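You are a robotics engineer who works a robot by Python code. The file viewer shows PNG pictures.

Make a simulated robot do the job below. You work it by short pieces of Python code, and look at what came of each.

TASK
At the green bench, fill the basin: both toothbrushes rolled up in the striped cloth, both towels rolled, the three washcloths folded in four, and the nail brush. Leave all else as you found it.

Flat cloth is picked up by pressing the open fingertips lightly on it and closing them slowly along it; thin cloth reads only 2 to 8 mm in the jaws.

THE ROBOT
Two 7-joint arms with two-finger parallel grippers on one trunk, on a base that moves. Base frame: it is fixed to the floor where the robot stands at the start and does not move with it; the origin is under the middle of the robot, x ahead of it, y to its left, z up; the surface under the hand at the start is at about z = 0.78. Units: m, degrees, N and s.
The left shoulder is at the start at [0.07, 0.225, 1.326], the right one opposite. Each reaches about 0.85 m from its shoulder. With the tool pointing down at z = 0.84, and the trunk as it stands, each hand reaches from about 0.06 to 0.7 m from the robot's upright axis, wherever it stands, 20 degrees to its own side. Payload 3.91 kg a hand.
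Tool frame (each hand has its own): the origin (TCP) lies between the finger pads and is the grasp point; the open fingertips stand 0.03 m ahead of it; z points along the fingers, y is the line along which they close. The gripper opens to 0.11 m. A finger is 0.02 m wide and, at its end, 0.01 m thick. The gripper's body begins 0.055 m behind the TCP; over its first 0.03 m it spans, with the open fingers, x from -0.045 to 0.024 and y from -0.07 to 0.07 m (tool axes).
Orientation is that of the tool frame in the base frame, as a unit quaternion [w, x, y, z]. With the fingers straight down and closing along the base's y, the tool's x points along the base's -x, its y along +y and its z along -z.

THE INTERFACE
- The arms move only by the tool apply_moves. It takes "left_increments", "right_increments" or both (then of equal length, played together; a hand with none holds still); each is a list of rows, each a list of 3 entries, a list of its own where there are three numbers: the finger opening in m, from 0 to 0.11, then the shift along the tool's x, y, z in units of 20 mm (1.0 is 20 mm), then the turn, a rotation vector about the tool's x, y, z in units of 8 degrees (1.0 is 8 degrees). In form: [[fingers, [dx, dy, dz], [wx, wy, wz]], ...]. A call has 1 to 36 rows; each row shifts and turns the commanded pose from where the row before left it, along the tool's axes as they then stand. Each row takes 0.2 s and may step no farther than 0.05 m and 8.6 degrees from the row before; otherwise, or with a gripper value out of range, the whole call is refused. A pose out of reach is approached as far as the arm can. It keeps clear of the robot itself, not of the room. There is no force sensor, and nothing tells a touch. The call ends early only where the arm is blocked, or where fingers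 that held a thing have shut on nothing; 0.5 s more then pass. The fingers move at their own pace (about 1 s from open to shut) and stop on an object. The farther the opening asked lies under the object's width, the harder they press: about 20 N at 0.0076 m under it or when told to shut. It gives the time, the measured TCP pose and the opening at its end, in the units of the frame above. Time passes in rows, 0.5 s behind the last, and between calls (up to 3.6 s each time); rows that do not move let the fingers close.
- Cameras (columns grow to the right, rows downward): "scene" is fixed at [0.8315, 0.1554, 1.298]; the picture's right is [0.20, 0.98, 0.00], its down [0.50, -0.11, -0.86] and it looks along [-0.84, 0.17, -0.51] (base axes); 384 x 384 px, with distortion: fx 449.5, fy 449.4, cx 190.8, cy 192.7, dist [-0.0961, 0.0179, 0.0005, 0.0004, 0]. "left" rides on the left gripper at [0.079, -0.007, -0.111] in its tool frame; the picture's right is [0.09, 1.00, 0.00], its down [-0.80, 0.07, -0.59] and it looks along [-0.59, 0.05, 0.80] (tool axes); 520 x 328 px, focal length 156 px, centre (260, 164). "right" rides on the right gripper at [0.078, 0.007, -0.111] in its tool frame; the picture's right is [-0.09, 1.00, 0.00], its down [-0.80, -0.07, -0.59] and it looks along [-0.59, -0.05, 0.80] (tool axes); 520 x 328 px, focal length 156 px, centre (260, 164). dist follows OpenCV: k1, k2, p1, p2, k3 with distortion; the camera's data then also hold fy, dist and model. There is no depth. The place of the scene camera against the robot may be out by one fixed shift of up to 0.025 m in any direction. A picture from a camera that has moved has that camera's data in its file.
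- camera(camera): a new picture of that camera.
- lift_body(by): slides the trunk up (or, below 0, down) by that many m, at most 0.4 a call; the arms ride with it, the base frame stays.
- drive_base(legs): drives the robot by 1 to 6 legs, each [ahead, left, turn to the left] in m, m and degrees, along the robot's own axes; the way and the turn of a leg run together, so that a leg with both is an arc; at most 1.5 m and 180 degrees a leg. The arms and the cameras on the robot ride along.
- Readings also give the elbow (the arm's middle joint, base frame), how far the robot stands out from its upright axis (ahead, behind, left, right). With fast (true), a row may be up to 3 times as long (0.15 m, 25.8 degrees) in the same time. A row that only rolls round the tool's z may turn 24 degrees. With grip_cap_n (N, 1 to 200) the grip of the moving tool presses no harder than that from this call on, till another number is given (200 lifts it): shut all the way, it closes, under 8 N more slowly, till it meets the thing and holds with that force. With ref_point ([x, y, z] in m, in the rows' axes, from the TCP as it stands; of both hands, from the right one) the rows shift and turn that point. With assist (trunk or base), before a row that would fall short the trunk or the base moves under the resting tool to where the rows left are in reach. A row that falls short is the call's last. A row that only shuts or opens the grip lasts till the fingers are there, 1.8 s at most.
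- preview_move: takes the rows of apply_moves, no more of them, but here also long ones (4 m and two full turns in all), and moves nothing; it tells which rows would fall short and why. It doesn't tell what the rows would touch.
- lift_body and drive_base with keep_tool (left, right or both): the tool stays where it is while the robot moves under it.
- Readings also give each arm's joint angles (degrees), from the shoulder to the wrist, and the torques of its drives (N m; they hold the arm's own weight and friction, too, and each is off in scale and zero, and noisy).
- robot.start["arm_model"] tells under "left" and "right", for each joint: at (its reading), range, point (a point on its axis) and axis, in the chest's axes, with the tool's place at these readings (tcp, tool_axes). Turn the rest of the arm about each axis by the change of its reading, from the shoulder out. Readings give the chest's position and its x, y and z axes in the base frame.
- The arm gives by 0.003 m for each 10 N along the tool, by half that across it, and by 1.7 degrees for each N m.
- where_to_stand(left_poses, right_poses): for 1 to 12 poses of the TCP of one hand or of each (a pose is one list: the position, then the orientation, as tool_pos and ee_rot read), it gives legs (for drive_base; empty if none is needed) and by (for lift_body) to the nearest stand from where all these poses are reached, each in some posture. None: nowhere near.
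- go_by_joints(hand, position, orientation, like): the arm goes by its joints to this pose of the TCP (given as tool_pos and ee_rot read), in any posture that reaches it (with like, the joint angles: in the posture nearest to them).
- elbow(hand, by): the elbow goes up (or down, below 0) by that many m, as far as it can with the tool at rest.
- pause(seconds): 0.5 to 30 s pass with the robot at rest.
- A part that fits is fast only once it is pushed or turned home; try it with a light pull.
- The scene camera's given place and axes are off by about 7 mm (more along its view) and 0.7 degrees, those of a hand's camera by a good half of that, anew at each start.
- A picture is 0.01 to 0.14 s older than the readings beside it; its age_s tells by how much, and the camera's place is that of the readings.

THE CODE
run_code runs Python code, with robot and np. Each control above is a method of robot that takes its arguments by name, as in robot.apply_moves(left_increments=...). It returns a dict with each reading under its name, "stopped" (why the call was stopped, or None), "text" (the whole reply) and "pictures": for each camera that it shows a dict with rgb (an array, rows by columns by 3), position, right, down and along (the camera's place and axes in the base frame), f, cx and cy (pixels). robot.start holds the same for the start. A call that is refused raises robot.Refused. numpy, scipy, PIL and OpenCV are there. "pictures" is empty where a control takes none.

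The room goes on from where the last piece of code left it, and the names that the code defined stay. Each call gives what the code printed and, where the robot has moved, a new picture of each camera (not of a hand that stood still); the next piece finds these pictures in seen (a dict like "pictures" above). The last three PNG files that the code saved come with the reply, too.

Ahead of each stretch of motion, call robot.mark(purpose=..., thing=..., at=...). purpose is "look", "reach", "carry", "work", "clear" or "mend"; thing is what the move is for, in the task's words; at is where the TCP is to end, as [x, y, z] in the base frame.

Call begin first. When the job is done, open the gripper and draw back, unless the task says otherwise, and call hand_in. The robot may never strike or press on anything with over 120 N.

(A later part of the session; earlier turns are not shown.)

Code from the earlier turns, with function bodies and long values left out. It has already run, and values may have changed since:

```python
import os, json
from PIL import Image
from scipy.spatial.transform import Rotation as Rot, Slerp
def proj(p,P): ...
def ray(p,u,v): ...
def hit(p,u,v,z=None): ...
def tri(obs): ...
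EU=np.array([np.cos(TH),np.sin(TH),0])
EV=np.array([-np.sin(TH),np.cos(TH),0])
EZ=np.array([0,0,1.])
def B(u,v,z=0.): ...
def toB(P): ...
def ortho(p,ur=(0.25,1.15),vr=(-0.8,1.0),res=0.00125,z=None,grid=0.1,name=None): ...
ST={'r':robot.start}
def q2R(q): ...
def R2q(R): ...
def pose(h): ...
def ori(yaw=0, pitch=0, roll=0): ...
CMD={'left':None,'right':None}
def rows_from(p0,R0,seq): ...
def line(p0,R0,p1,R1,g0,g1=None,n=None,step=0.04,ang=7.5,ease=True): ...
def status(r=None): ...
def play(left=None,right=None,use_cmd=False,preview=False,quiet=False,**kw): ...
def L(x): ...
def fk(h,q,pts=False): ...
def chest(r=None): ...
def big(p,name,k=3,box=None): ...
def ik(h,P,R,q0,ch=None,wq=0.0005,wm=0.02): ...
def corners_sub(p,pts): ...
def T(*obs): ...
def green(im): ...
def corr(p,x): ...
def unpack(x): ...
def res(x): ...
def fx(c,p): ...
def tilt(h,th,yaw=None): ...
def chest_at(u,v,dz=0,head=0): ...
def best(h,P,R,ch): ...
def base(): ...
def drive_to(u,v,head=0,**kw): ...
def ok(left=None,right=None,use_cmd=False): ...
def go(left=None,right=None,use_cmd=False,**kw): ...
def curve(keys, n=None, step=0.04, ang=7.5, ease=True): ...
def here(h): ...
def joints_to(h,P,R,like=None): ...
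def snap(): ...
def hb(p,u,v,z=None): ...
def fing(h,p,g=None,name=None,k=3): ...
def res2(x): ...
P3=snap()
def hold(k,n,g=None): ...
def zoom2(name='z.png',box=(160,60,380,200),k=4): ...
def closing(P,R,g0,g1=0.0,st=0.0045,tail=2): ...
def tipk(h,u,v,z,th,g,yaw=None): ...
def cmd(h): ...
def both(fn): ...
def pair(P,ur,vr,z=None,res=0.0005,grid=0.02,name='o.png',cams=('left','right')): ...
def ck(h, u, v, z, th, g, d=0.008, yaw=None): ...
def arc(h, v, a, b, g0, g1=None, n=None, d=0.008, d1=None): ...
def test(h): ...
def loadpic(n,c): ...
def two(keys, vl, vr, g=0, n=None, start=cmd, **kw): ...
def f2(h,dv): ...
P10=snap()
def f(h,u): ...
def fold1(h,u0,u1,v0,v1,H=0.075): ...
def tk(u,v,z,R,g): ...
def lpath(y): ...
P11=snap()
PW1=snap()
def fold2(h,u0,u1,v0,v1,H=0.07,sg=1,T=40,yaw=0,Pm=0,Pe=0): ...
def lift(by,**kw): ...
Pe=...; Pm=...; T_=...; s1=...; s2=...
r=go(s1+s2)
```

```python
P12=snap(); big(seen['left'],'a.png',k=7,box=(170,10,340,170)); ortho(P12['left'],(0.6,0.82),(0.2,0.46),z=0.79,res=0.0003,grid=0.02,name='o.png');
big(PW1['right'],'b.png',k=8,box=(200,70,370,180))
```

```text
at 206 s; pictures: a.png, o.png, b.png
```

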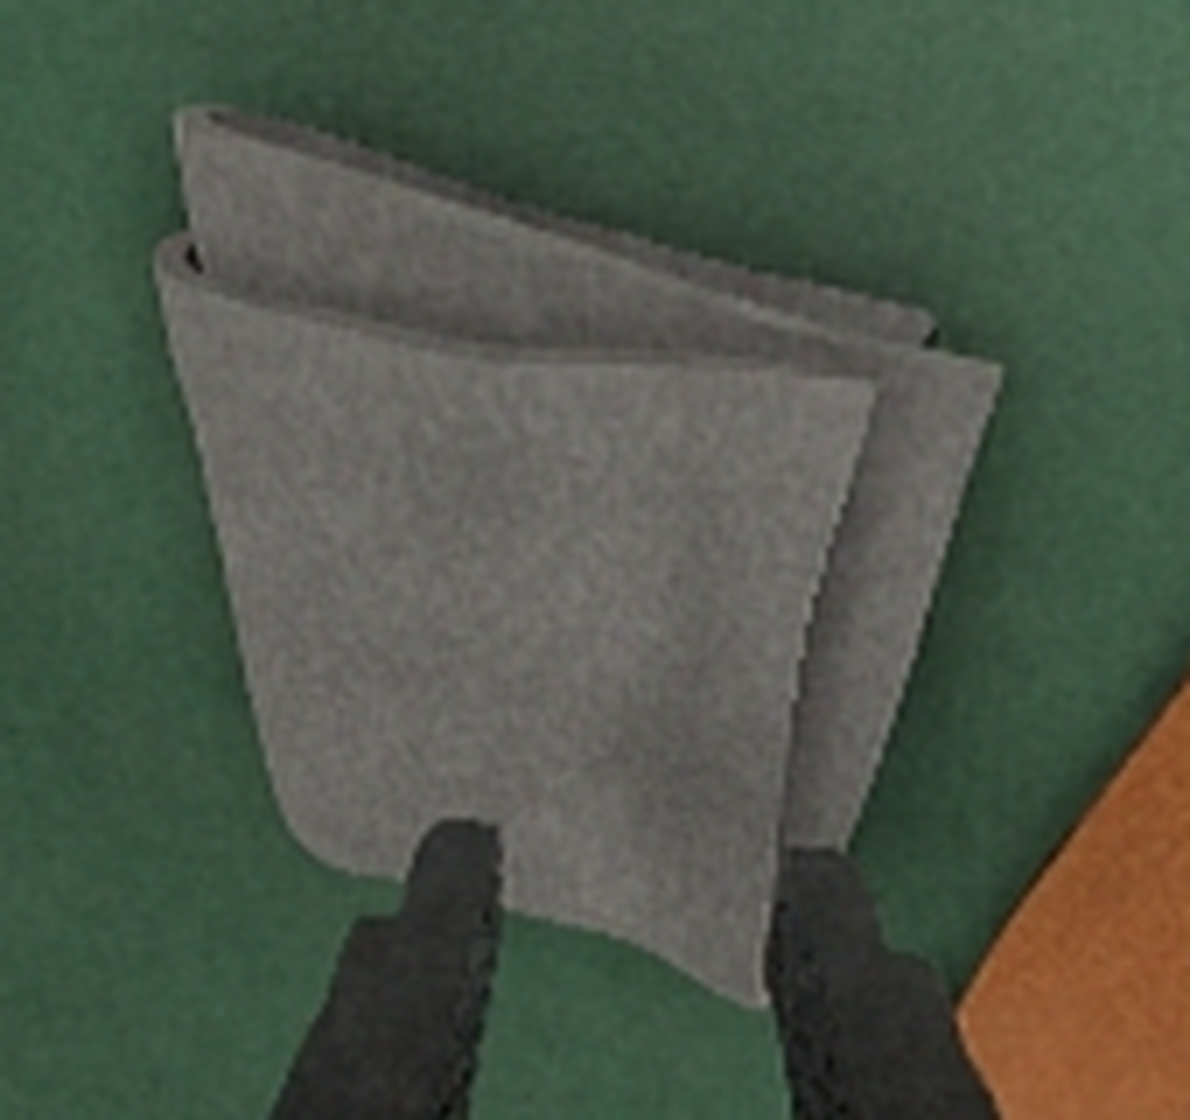

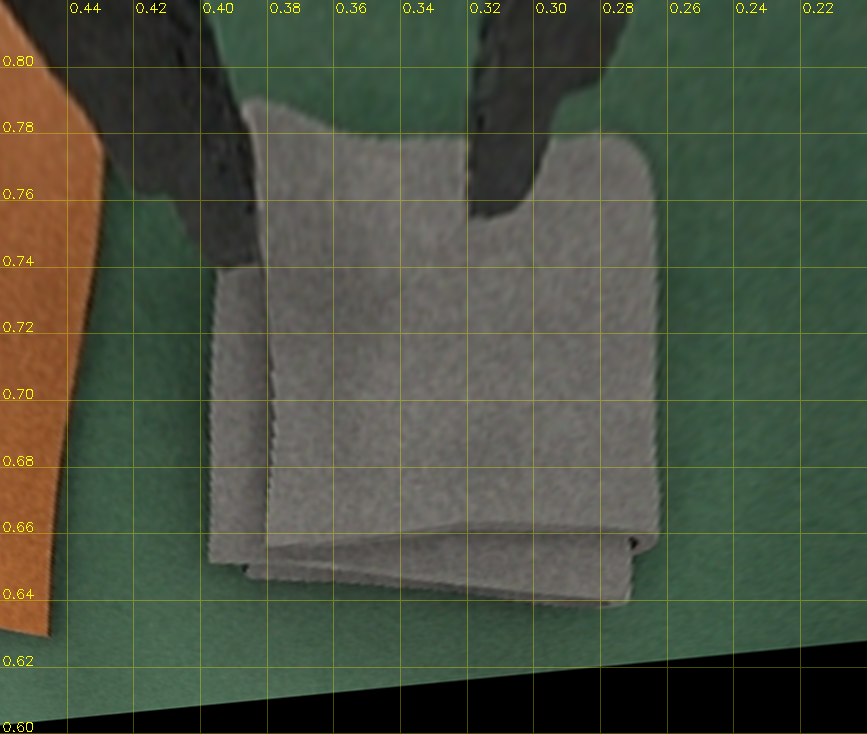

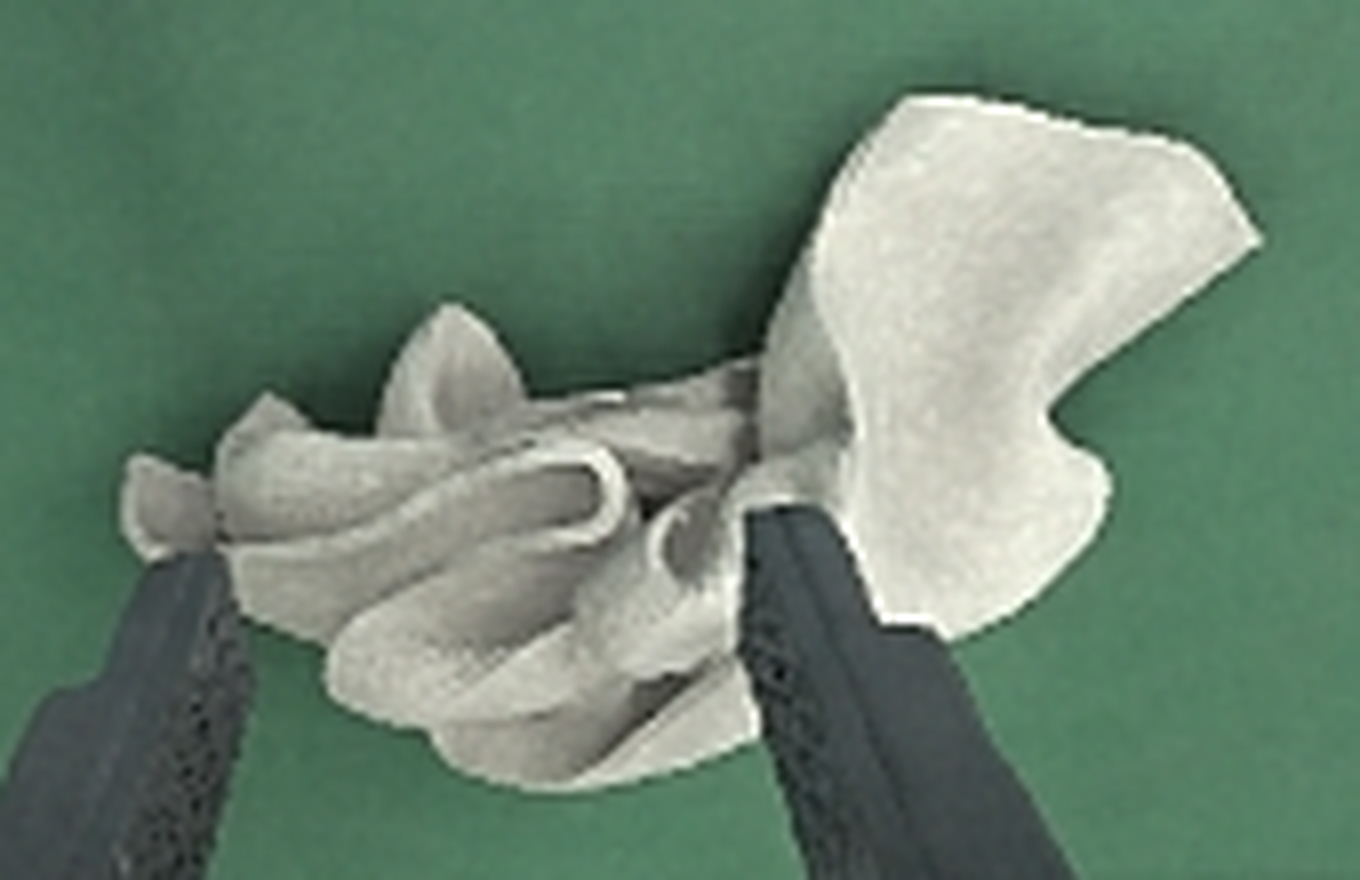

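```python
fs=sorted(f for f in os.listdir('pics') if f.endswith('.png')); print(fs[:80])
big(P3['right'],'a.png',k=6,box=(0,0,220,150)); big(PW1['left'],'b.png',k=10,box=(0,170,120,280)); big(P10['left'],'c.png',k=7,box=(360,0,520,150))
```

```text
['000_left.png', '000_right.png', '000_scene.png', '001_left.png', '001_right.png', '001_scene.png', '004_left.png', '004_right.png', '004_scene.png', '006_left.png', '006_right.png', '006_scene.png', '008_left.png', '008_right.png', '008_scene.png', '010_left.png', '010_right.png', '010_scene.png', '014_left.png', '014_right.png', '014_scene.png', '017_left.png', '017_right.png', '017_scene.png', '022_left.png', '022_right.png', '022_scene.png', '024_left.png', '024_right.png', '024_scene.png', '028_left.png', '028_right.png', '028_scene.png', '031_left.png', '031_right.png', '031_scene.png', '034_left.png', '034_right.png', '034_scene.png', '037_left.png', '037_right.png', '037_scene.png', '040_left.png', '040_right.png', '040_scene.png', '043_left.png', '043_right.png', '043_scene.png', '046_left.png', '046_right.png', '046_scene.png', '049_left.png', '049_right.png', '049_scene.png', '051_left.png', '051_right.png', '051_scene.png', '054_left.png', '054_right.png', '054_scene.png', '057_left.png', '057_right.png', '057_scene.png', '060_left.png', '060_right.png', '060_scene.png', '061_right.png', '062_right.png', '063_right.png', '064_right.png', '067_left.png', '067_right.png', '067_scene.png', '069_left.png', '069_right.png', '069_scene.png', '074_left.png', '074_right.png', '074_scene.png', '077_left.png']
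at 206 s; pictures: a.png, b.png, c.png
```

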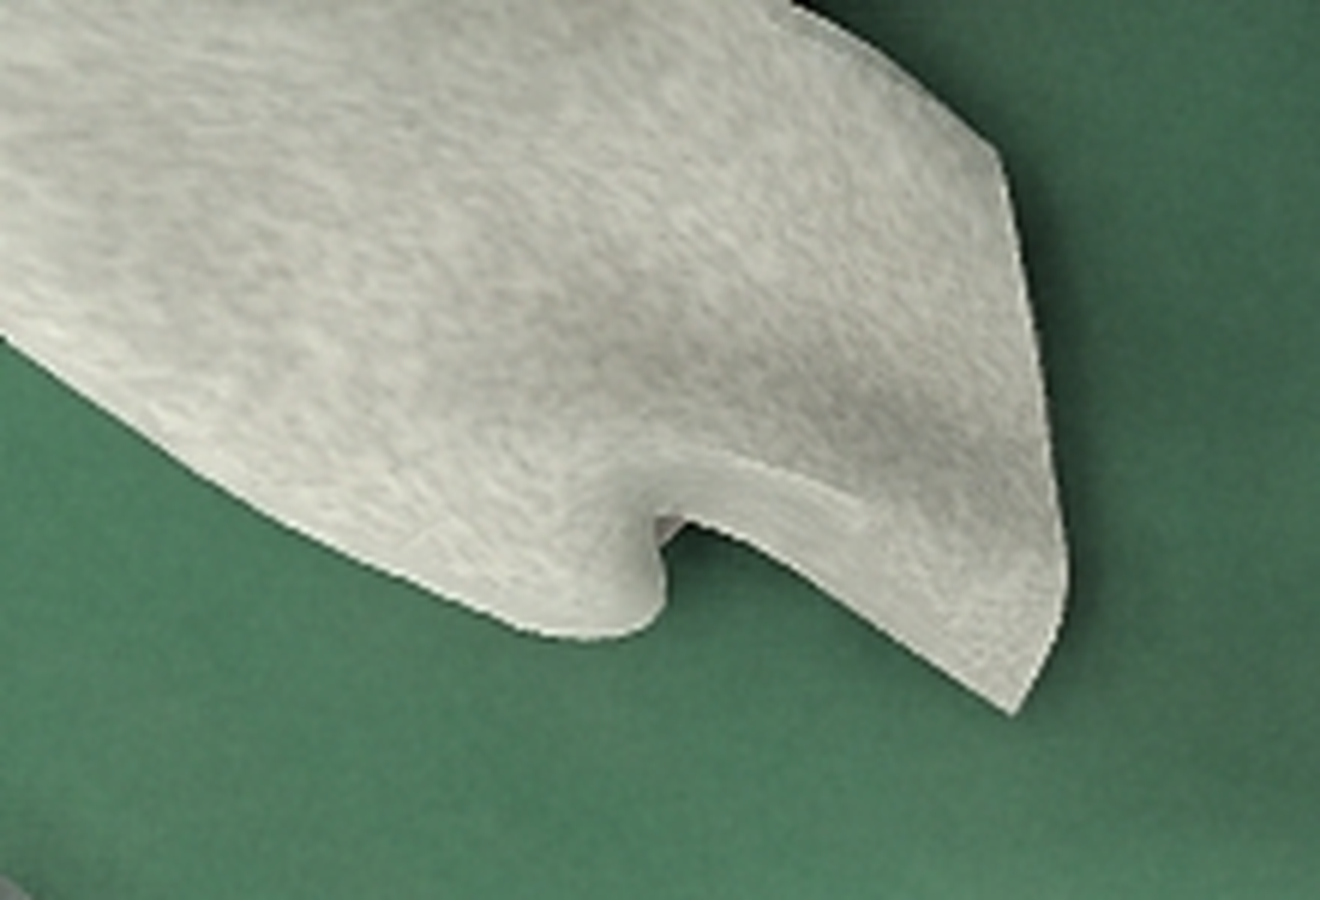

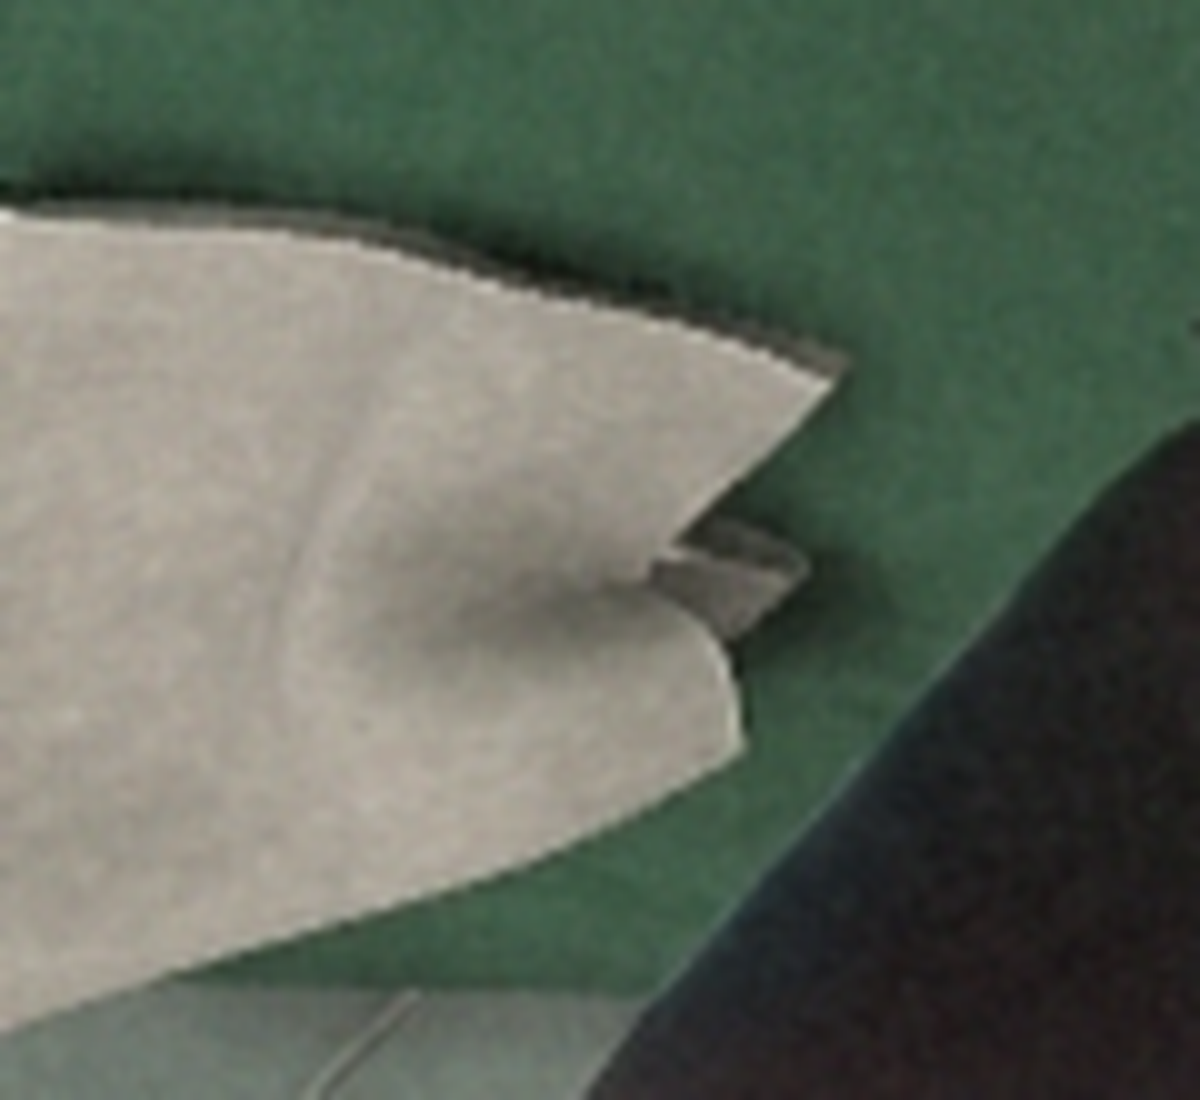

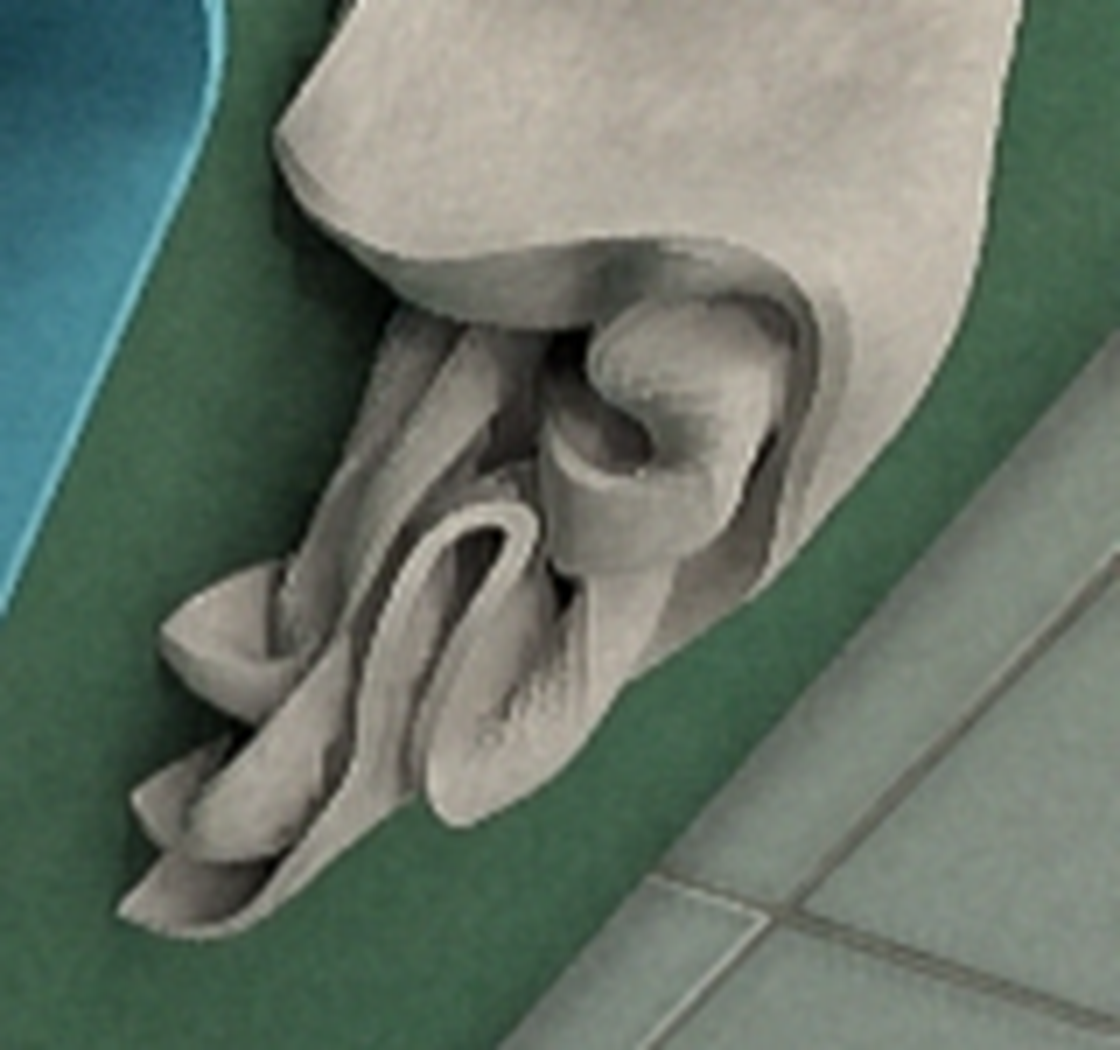

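```python
T((P3['right'],168.5,118.7),(PW1['right'],357.3,99.7),(PW1['left'],82.8,207.6),(P12['right'],337,81))
T((P3['right'],166,25),(PW1['right'],313,81.5))
T((P3['right'],177.5,95),(PW1['right'],348.5,88))
T((P3['right'],113,86),(PW1['right'],331,121),(PW1['left'],67,224.5))
pair(dict(a=P3['right'],b=P11['right']),(0.76,0.96),(-0.2,0.0),z=0.788,res=0.00025,cams=('a','b'))
```

```text
[ 0.8343 -0.0584  0.7855] [array([0.3, 0.3]), array([-0.2,  0. ]), array([-0. ,  0.2]), array([-0.1, -0. ])]
[ 0.7973 -0.1406  0.7895] [array([-0.1,  0.1]), array([ 0. , -0.1])]
[ 0.8084 -0.0853  0.7954] [array([-0.9,  0.6]), array([-0.2, -0.7])]
[ 0.8706 -0.0978  0.7916] [array([3.3, 1.7]), array([-0.9,  1. ]), array([-1. ,  0.3])]
at 206 s; pictures: o.png
```

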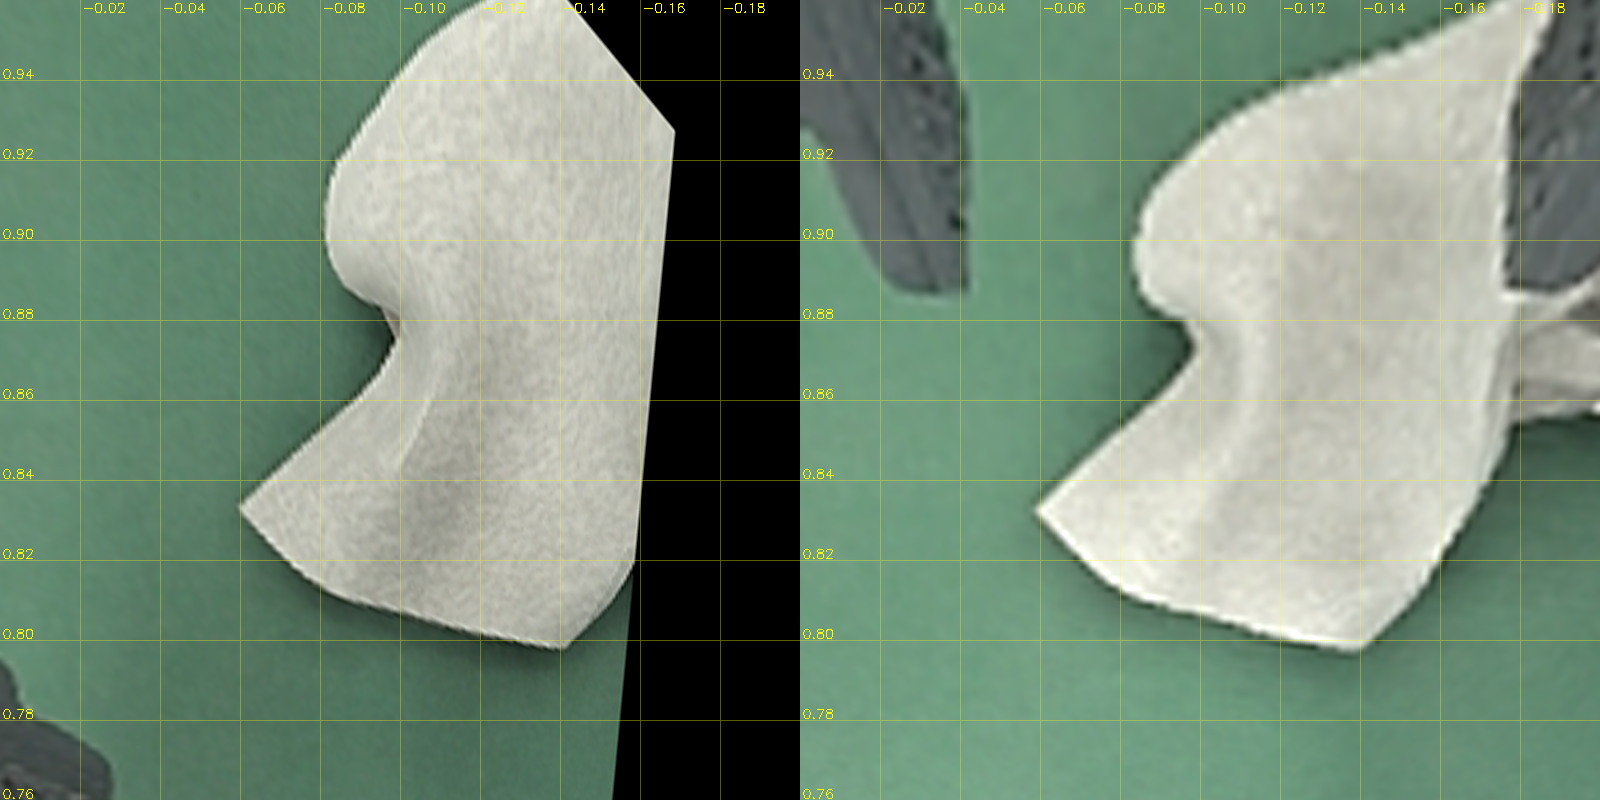

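```python
robot.mark(purpose='reach',thing='free corner of the white towel',at=L(B(0.833,-0.084,0.812)))
rr=curve([here('right'),tk(0.825,-0.11,0.88,ori(70,3),0.04),tk(0.833,-0.084,0.82,ori(90),0.037),tk(0.833,-0.084,0.797,ori(90),0.037)],n=18)
rr+=line(*rr[-1][:2],B(0.833,-0.084,0.811),ori(90),0.037,n=3)
l=curve([here('left'),tk(0.68,0.40,0.93,ori(-30,20),0.05),tk(0.66,0.40,1.0,ori(-75,45),0.05)],n=18)
r=go(l,rr)
```

```text
left uvz [0.6532 0.4203 1.0207] z-axis [ 0.19 -0.69 -0.7 ] y-axis [ 0.96  0.26 -0.  ] w 0.0508 j [-19.2, 62.3, 1.6, 103.0, -62.8, 13.3, 17.2]
right uvz [ 0.836  -0.0822  0.8132] z-axis [ 0.   -0.01 -1.  ] y-axis [-1. -0. -0.] w 0.0365 j [55.6, 1.2, -116.4, 9.5, -49.7, 16.1, 22.7]
t 212.0 base uv [0.283 0.133] head 0.1 chest z 1.4237 stopped None
at 212 s; pictures: scene, right, left
```

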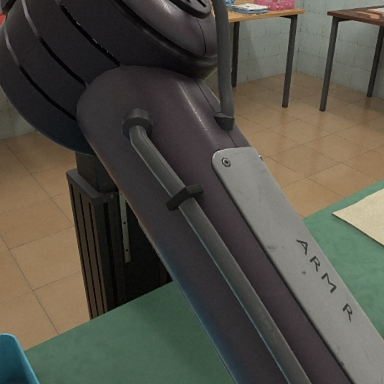

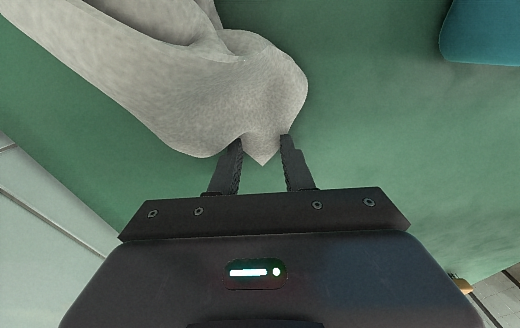

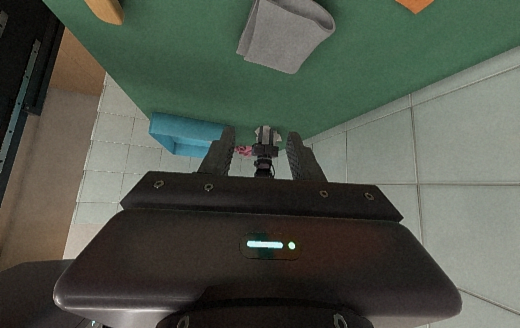

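```python
r=go(None,closing(*cmd('right'),st=0.007,tail=1),use_cmd=True)
robot.mark(purpose='work',thing='shake out the white towel by its corner',at=L(B(0.66,0.02,1.33)))
if r['right_width']>0.003:
    rr=curve([cmd('right'),tk(0.825,-0.07,0.86,ori(90,3),0),tk(0.79,-0.01,1.0,ori(85,18),0),tk(0.72,0.03,1.16,ori(75,40),0),tk(0.67,0.04,1.32,ori(65,60),0)],n=22)
    r=go(None,rr,use_cmd=True)
    r=robot.pause(seconds=1.0); ST['r']=r
```

```text
left uvz [0.6537 0.4206 1.0208] z-axis [ 0.19 -0.69 -0.7 ] y-axis [ 0.96  0.26 -0.  ] w 0.0508 j [-19.2, 62.3, 1.6, 103.0, -62.8, 13.3, 17.2]
right uvz [ 0.8372 -0.082   0.8134] z-axis [-0. -0. -1.] y-axis [-1.  0.  0.] w 0.0062 j [55.7, 0.8, -119.6, 9.2, -48.9, 18.5, 25.2]
t 219.3 base uv [0.283 0.133] head 0.1 chest z 1.4237 stopped None
STOPPED stopped in row 3 (right hand): the held thing left the tool; the commanded pose is now the measured one in chunk 0
left uvz [0.6541 0.4204 1.0208] z-axis [ 0.18 -0.69 -0.7 ] y-axis [ 0.96  0.26 -0.  ] w 0.0508 j [-19.4, 62.4, 1.8, 103.0, -62.8, 13.5, 17.2]
right uvz [ 0.8286 -0.075   0.8654] z-axis [ 0.    0.03 -1.  ] y-axis [-1.    0.01 -0.  ] w 0.0 j [50.5, 21.2, -68.6, 41.5, -63.0, -24.5, 7.3]
t 220.7 base uv [0.283 0.133] head 0.1 chest z 1.4233 stopped stopped in row 3 (right hand): the held thing left the tool; the commanded pose is now the measured one
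Traceback (most recent call last):
  File "code86", line 6, in <module>
    r=go(None,rr,use_cmd=True)
  File "code15", line 23, in go
    if r['stopped']: raise Exception('stopped: '+str(r['stopped']))
                     ^^^^^^^^^^^^^^^^^^^^^^^^^^^^^^^^^^^^^^^^^^^^^^
Exception: stopped: stopped in row 3 (right hand): the held thing left the tool; the commanded pose is now the measured one
at 221 s; pictures: scene, right
```

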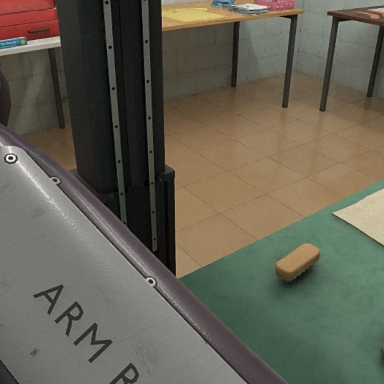

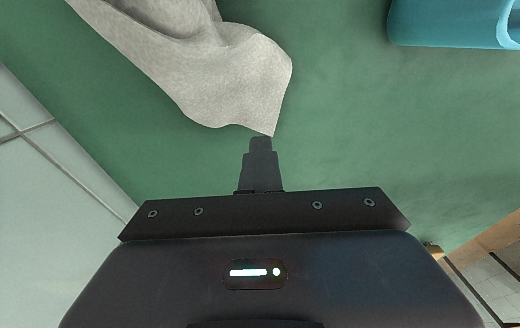

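```python
P=snap(); ortho(P['right'],(0.76,0.98),(-0.22,0.0),z=0.788,res=0.00025,grid=0.02,name='o.png'); big(seen['right'],'a.png',k=6,box=(130,0,330,170))
```

```text
at 221 s; pictures: o.png, a.png
```

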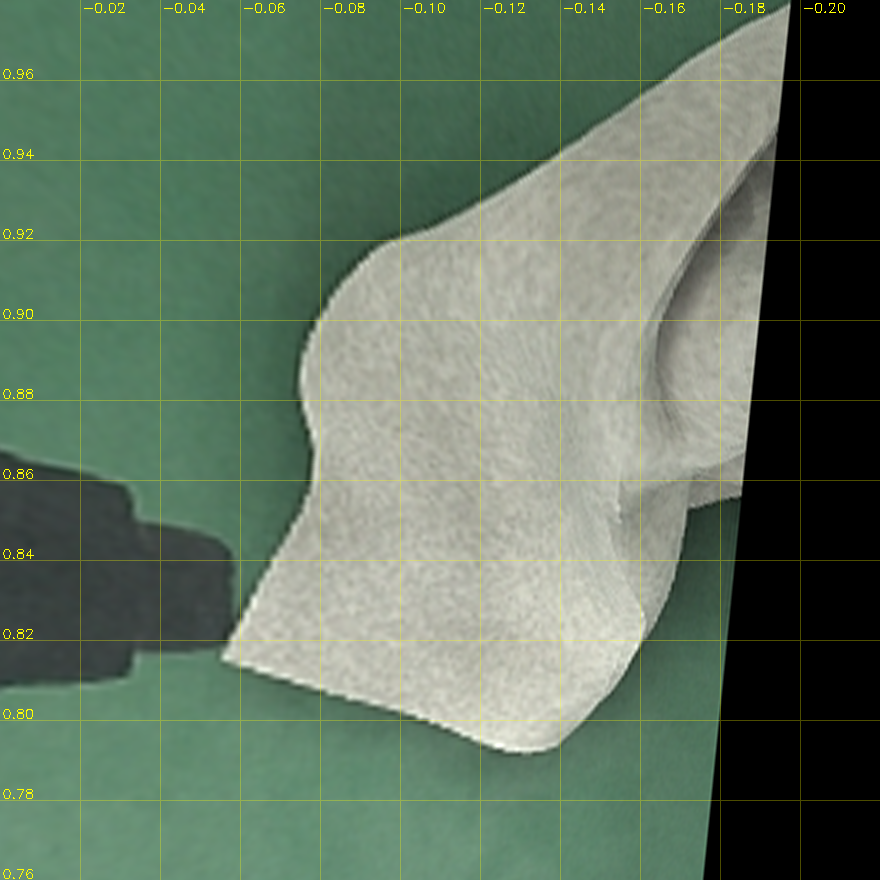

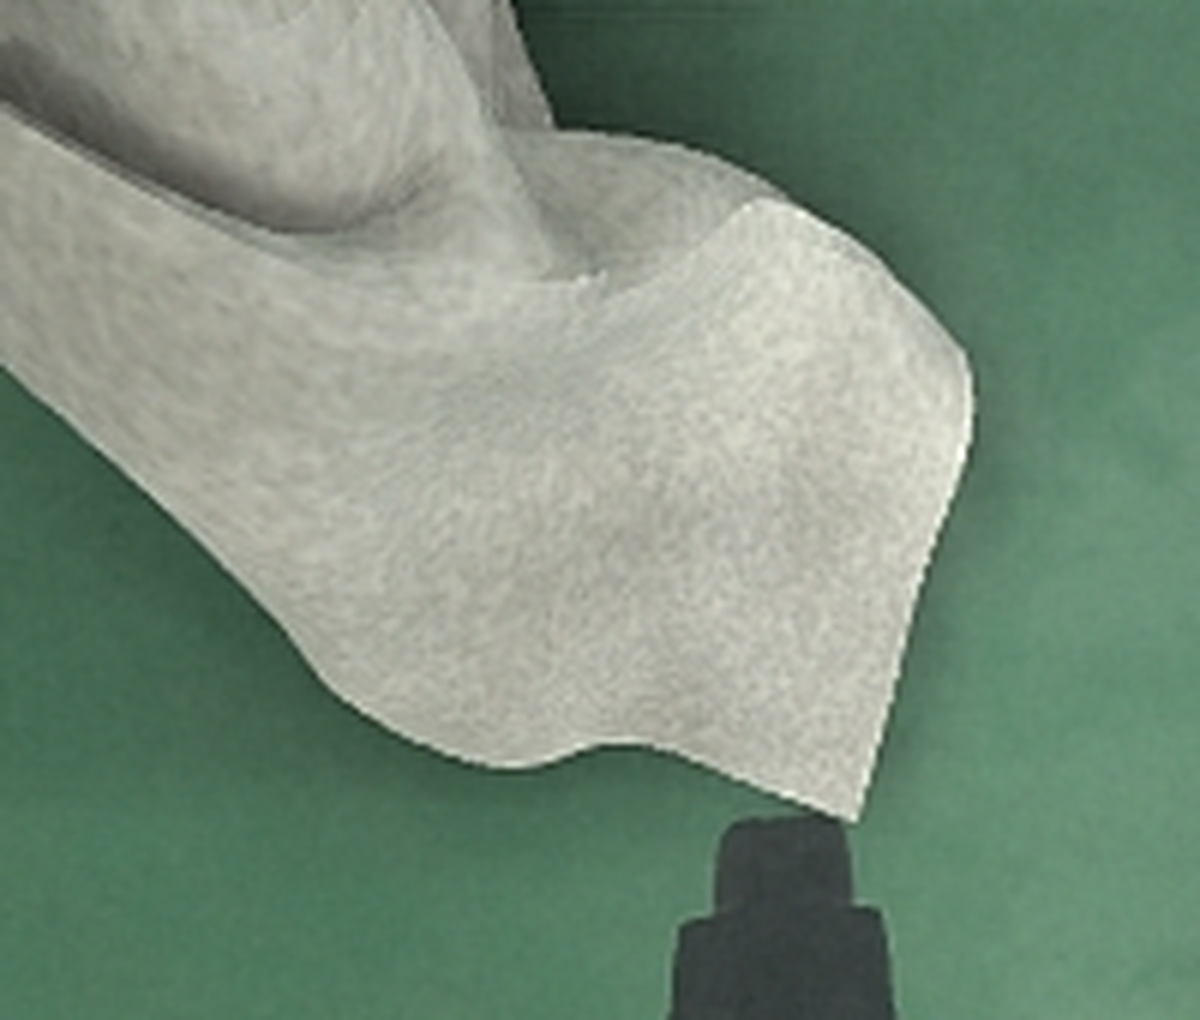

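```python
robot.mark(purpose='mend',thing='free corner of the white towel',at=L(B(0.823,-0.098,0.811)))
rr=curve([here('right'),tk(0.823,-0.096,0.83,ori(150),0.052),tk(0.823,-0.098,0.80,ori(161),0.052)],n=12)
rr+=line(*rr[-1][:2],B(0.823,-0.098,0.8105),ori(161),0.052,n=3)
r=go(None,rr)
r=go(None,closing(*cmd('right'),st=0.006,tail=1),use_cmd=True)
```

```text
left uvz [0.6526 0.4212 1.0208] z-axis [ 0.18 -0.68 -0.71] y-axis [ 0.96  0.26 -0.  ] w 0.0508 j [-19.2, 62.4, 1.6, 102.9, -62.8, 13.4, 17.2]
right uvz [ 0.8237 -0.0983  0.8149] z-axis [-0.   -0.01 -1.  ] y-axis [-0.32 -0.95  0.01] w 0.0516 j [54.3, 11.9, -92.4, 22.1, -53.9, -4.3, -61.2]
t 224.1 base uv [0.283 0.133] head 0.1 chest z 1.4237 stopped None
left uvz [0.6534 0.4207 1.0209] z-axis [ 0.19 -0.69 -0.7 ] y-axis [ 0.96  0.26 -0.  ] w 0.0508 j [-19.1, 62.4, 1.5, 103.0, -62.8, 13.3, 17.3]
right uvz [ 0.826  -0.0967  0.8144] z-axis [ 0. -0. -1.] y-axis [-0.32 -0.95  0.  ] w 0.0065 j [54.3, 11.3, -92.4, 21.2, -53.7, -3.9, -61.6]
t 231.9 base uv [0.283 0.133] head 0.1 chest z 1.4234 stopped None
at 232 s; pictures: scene, right
```

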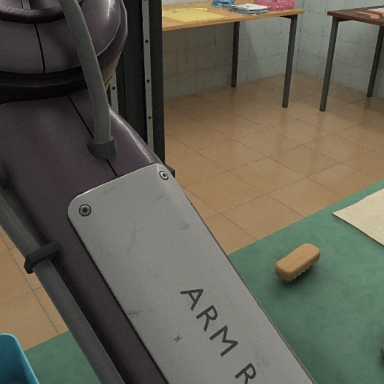

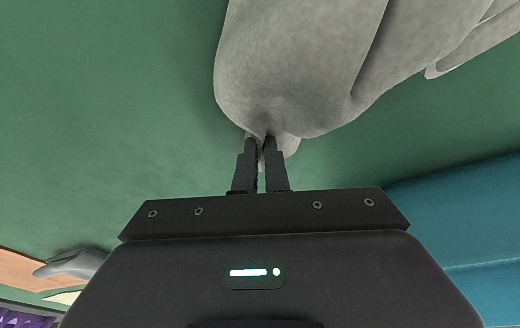

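```python
big(seen['right'],'a.png',k=6,box=(150,40,380,200))
```

```text
at 232 s; pictures: a.png
```

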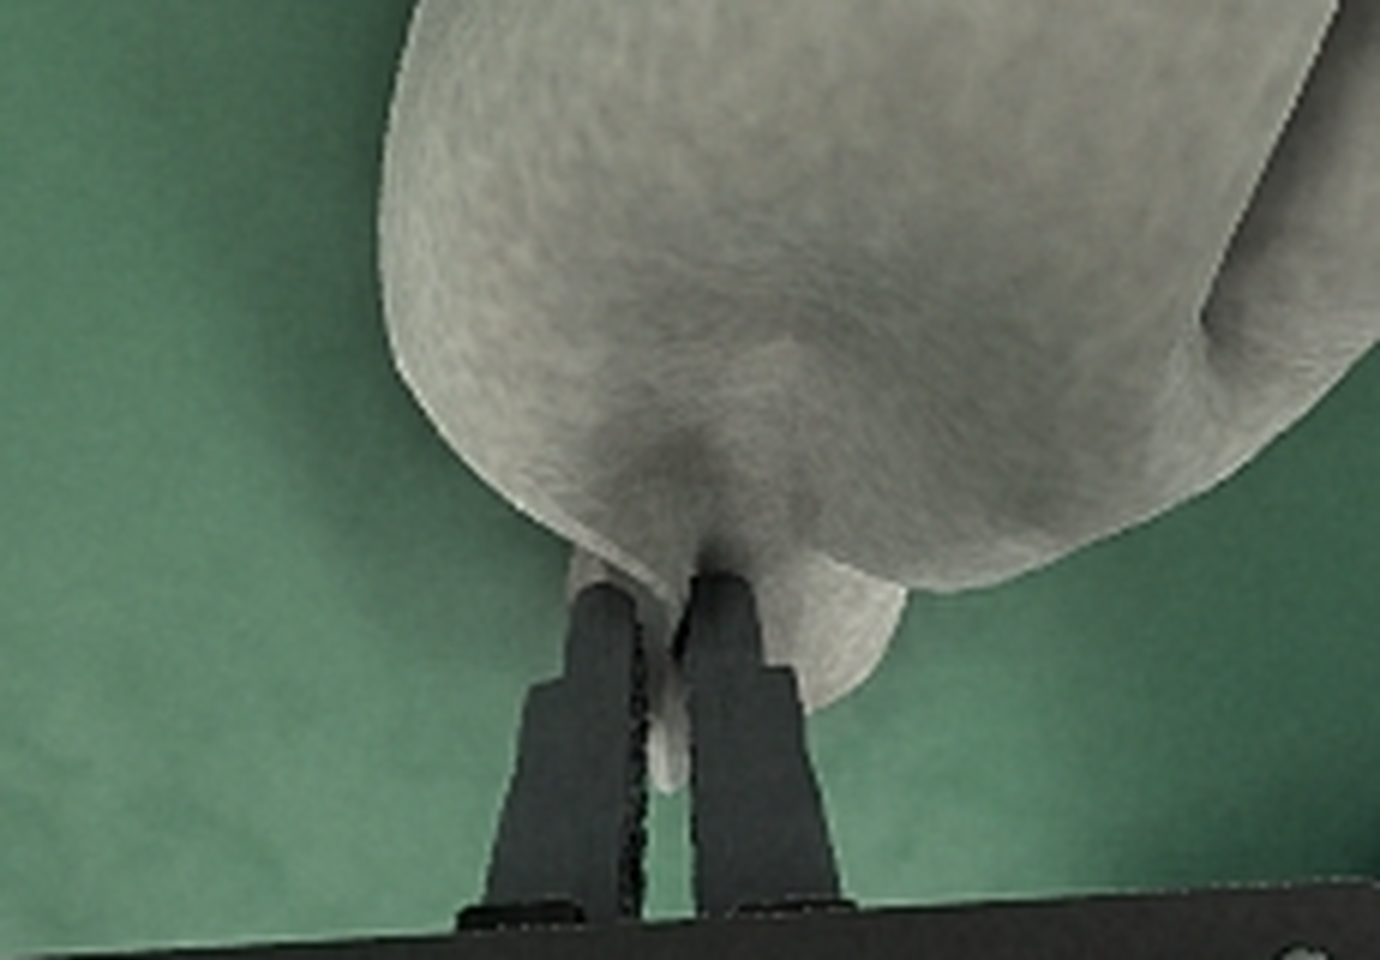

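```python
robot.mark(purpose='work',thing='let the white towel hang from its corner',at=L(B(0.66,0.02,1.33)))
def swing(R,head,ang):
    a=np.radians(head); d=np.cos(a)*EU+np.sin(a)*EV; ax=np.cross(-EZ,d); return Rot.from_rotvec(ax*np.radians(ang))*R
for yw in (130,100,161):
    rr=curve([cmd('right'),tk(0.822,-0.09,0.83,ori(161),0)],n=4)
    rr+=curve([rr[-1],tk(0.80,-0.03,0.98,swing(ori(161+(yw-161)*0.3),60,15),0),tk(0.73,0.03,1.15,swing(ori(161+(yw-161)*0.7),60,38),0),tk(0.67,0.04,1.32,swing(ori(yw),60,60),0)],n=24)
    if ok(None,rr,True): break
print(yw)
r=go(None,rr,use_cmd=True)
r=robot.pause(seconds=1.0); ST['r']=r
PH={'left':fx('left',robot.camera(camera='left')['pictures']['left'])}; big(PH['left'],'a.png',k=3)
```

```text
PREVIEW: right hand would fall short: row 27, 28 (row 27: joint 4, 5 at its end (1 is at the shoulder); short by 0.008 m and 1.0 degrees; the last pose is in reach with the trunk moved by -0.1 m; with assist the robot looks for a place from which the rows are in reach)
PREVIEW: right hand would fall short: row 27, 28 (row 27: joint 4, 5 at its end (1 is at the shoulder); short by 0.008 m and 1.0 degrees; the last pose is in reach with the trunk moved by -0.1 m; with assist the robot looks for a place from which the rows are in reach)
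PREVIEW: right hand would fall short: row 27, 28 (row 27: joint 4, 5 at its end (1 is at the shoulder); short by 0.011 m and 1.0 degrees; the last pose is in reach with the trunk moved by -0.1 m; with assist the robot looks for a place from which the rows are in reach)
161
PREVIEW: right hand would fall short: row 27, 28 (row 27: joint 4, 5 at its end (1 is at the shoulder); short by 0.011 m and 1.0 degrees; the last pose is in reach with the trunk moved by -0.1 m; with assist the robot looks for a place from which the rows are in reach)
Traceback (most recent call last):
  File "code90", line 10, in <module>
    r=go(None,rr,use_cmd=True)
  File "code15", line 21, in go
    if not ok(left,right,use_cmd): raise Exception('not in reach')
                                   ^^^^^^^^^^^^^^^^^^^^^^^^^^^^^^^
Exception: not in reach
at 232 s; pictures: scene
```

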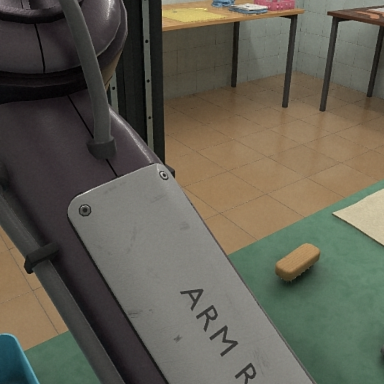

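```python
for yw,U in ((130,0.73),(130,0.77)):
    rr=curve([cmd('right'),tk(0.822,-0.09,0.83,ori(161),0)],n=4)
    rr+=curve([rr[-1],tk(0.81,-0.03,0.98,swing(ori(161+(yw-161)*0.3),60,15),0),tk(U+0.04,0.03,1.15,swing(ori(161+(yw-161)*0.7),60,38),0),tk(U,0.05,1.32,swing(ori(yw),60,62),0)],n=24)
    if ok(None,rr,True): break
print(yw,U)
r=go(None,rr,use_cmd=True)
```

```text
130 0.73
left uvz [0.6539 0.4198 1.0209] z-axis [ 0.19 -0.68 -0.71] y-axis [ 0.96  0.26 -0.  ] w 0.0508 j [-19.0, 62.4, 1.5, 102.9, -62.9, 13.5, 17.2]
right uvz [0.7161 0.0253 1.3338] z-axis [ 0.44  0.76 -0.47] y-axis [-0.52 -0.22 -0.83] w 0.0046 j [52.8, 80.9, -41.3, 137.5, -39.9, 7.9, 21.3]
t 238.7 base uv [0.283 0.133] head 0.1 chest z 1.4231 stopped None
at 239 s; pictures: scene, right
```

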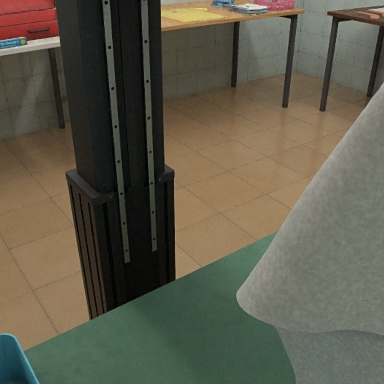

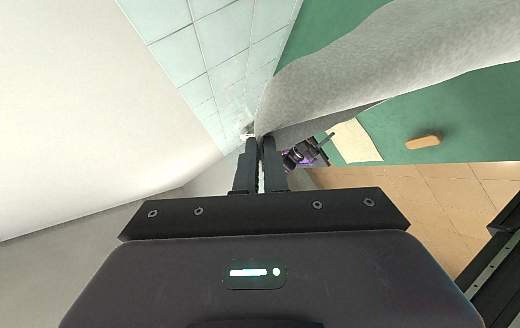

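```python
def cam(c): return fx(c,robot.camera(camera=c)['pictures'][c])
PH1=cam('left'); big(PH1,'a.png',k=3)
```

```text
at 241 s; pictures: a.png
```

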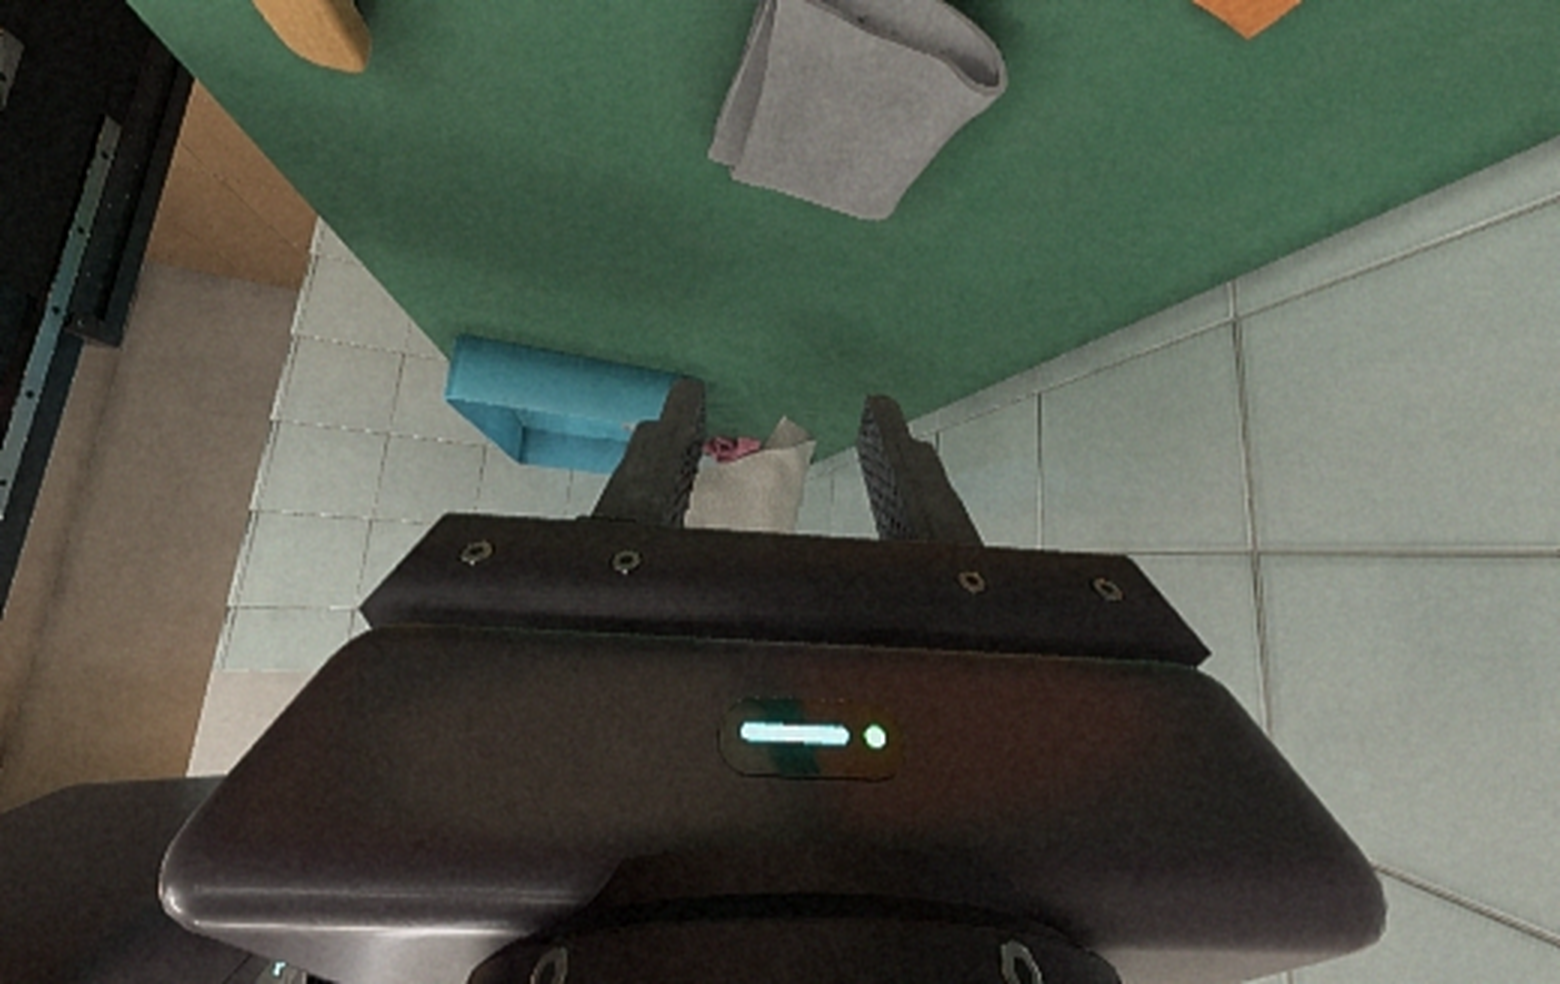

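```python
print(hb(PH1,786/3,416/3,0.85))
robot.mark(purpose='reach',thing='second corner of the white towel',at=L(B(0.70,0.15,1.05)))
l=curve([here('left'),tk(0.70,0.29,1.07,ori(-88,76),0.05)],n=8)
r=go(l)
```

```text
[ 0.8066 -0.0447  0.85  ]
left uvz [0.6988 0.3188 1.078 ] z-axis [ 0.03 -0.97 -0.24] y-axis [1.   0.03 0.  ] w 0.0508 j [11.1, 52.2, -23.0, 87.0, -70.7, 39.3, 6.2]
right uvz [0.7156 0.0247 1.3344] z-axis [ 0.44  0.76 -0.47] y-axis [-0.52 -0.22 -0.83] w 0.0046 j [52.6, 81.2, -41.4, 137.8, -39.6, 7.9, 21.3]
t 243.3 base uv [0.283 0.133] head 0.1 chest z 1.4243 stopped None
at 244 s; pictures: scene, left
```

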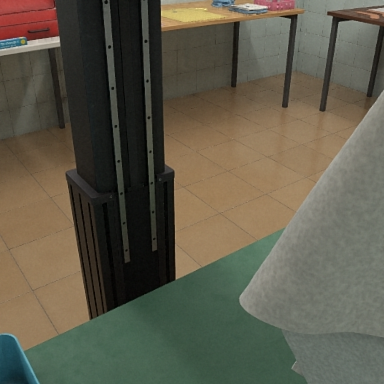

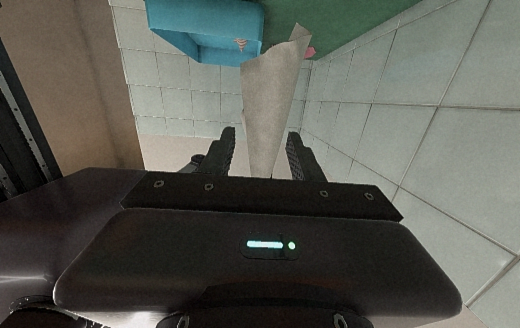

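```python
PH2=snap()
def upr(p,name,k=5,box=(130,0,390,200),gam=0.8):
    im=Image.fromarray((255*(p['rgb']/255.)**gam).astype(np.uint8)).crop(box); im.resize((im.width*k,im.height*k),Image.LANCZOS).rotate(180).save(name)
upr(PH2['left'],'a.png'); big(PH2['scene'],'s.png',k=3)
```

```text
at 244 s; pictures: a.png, s.png
```

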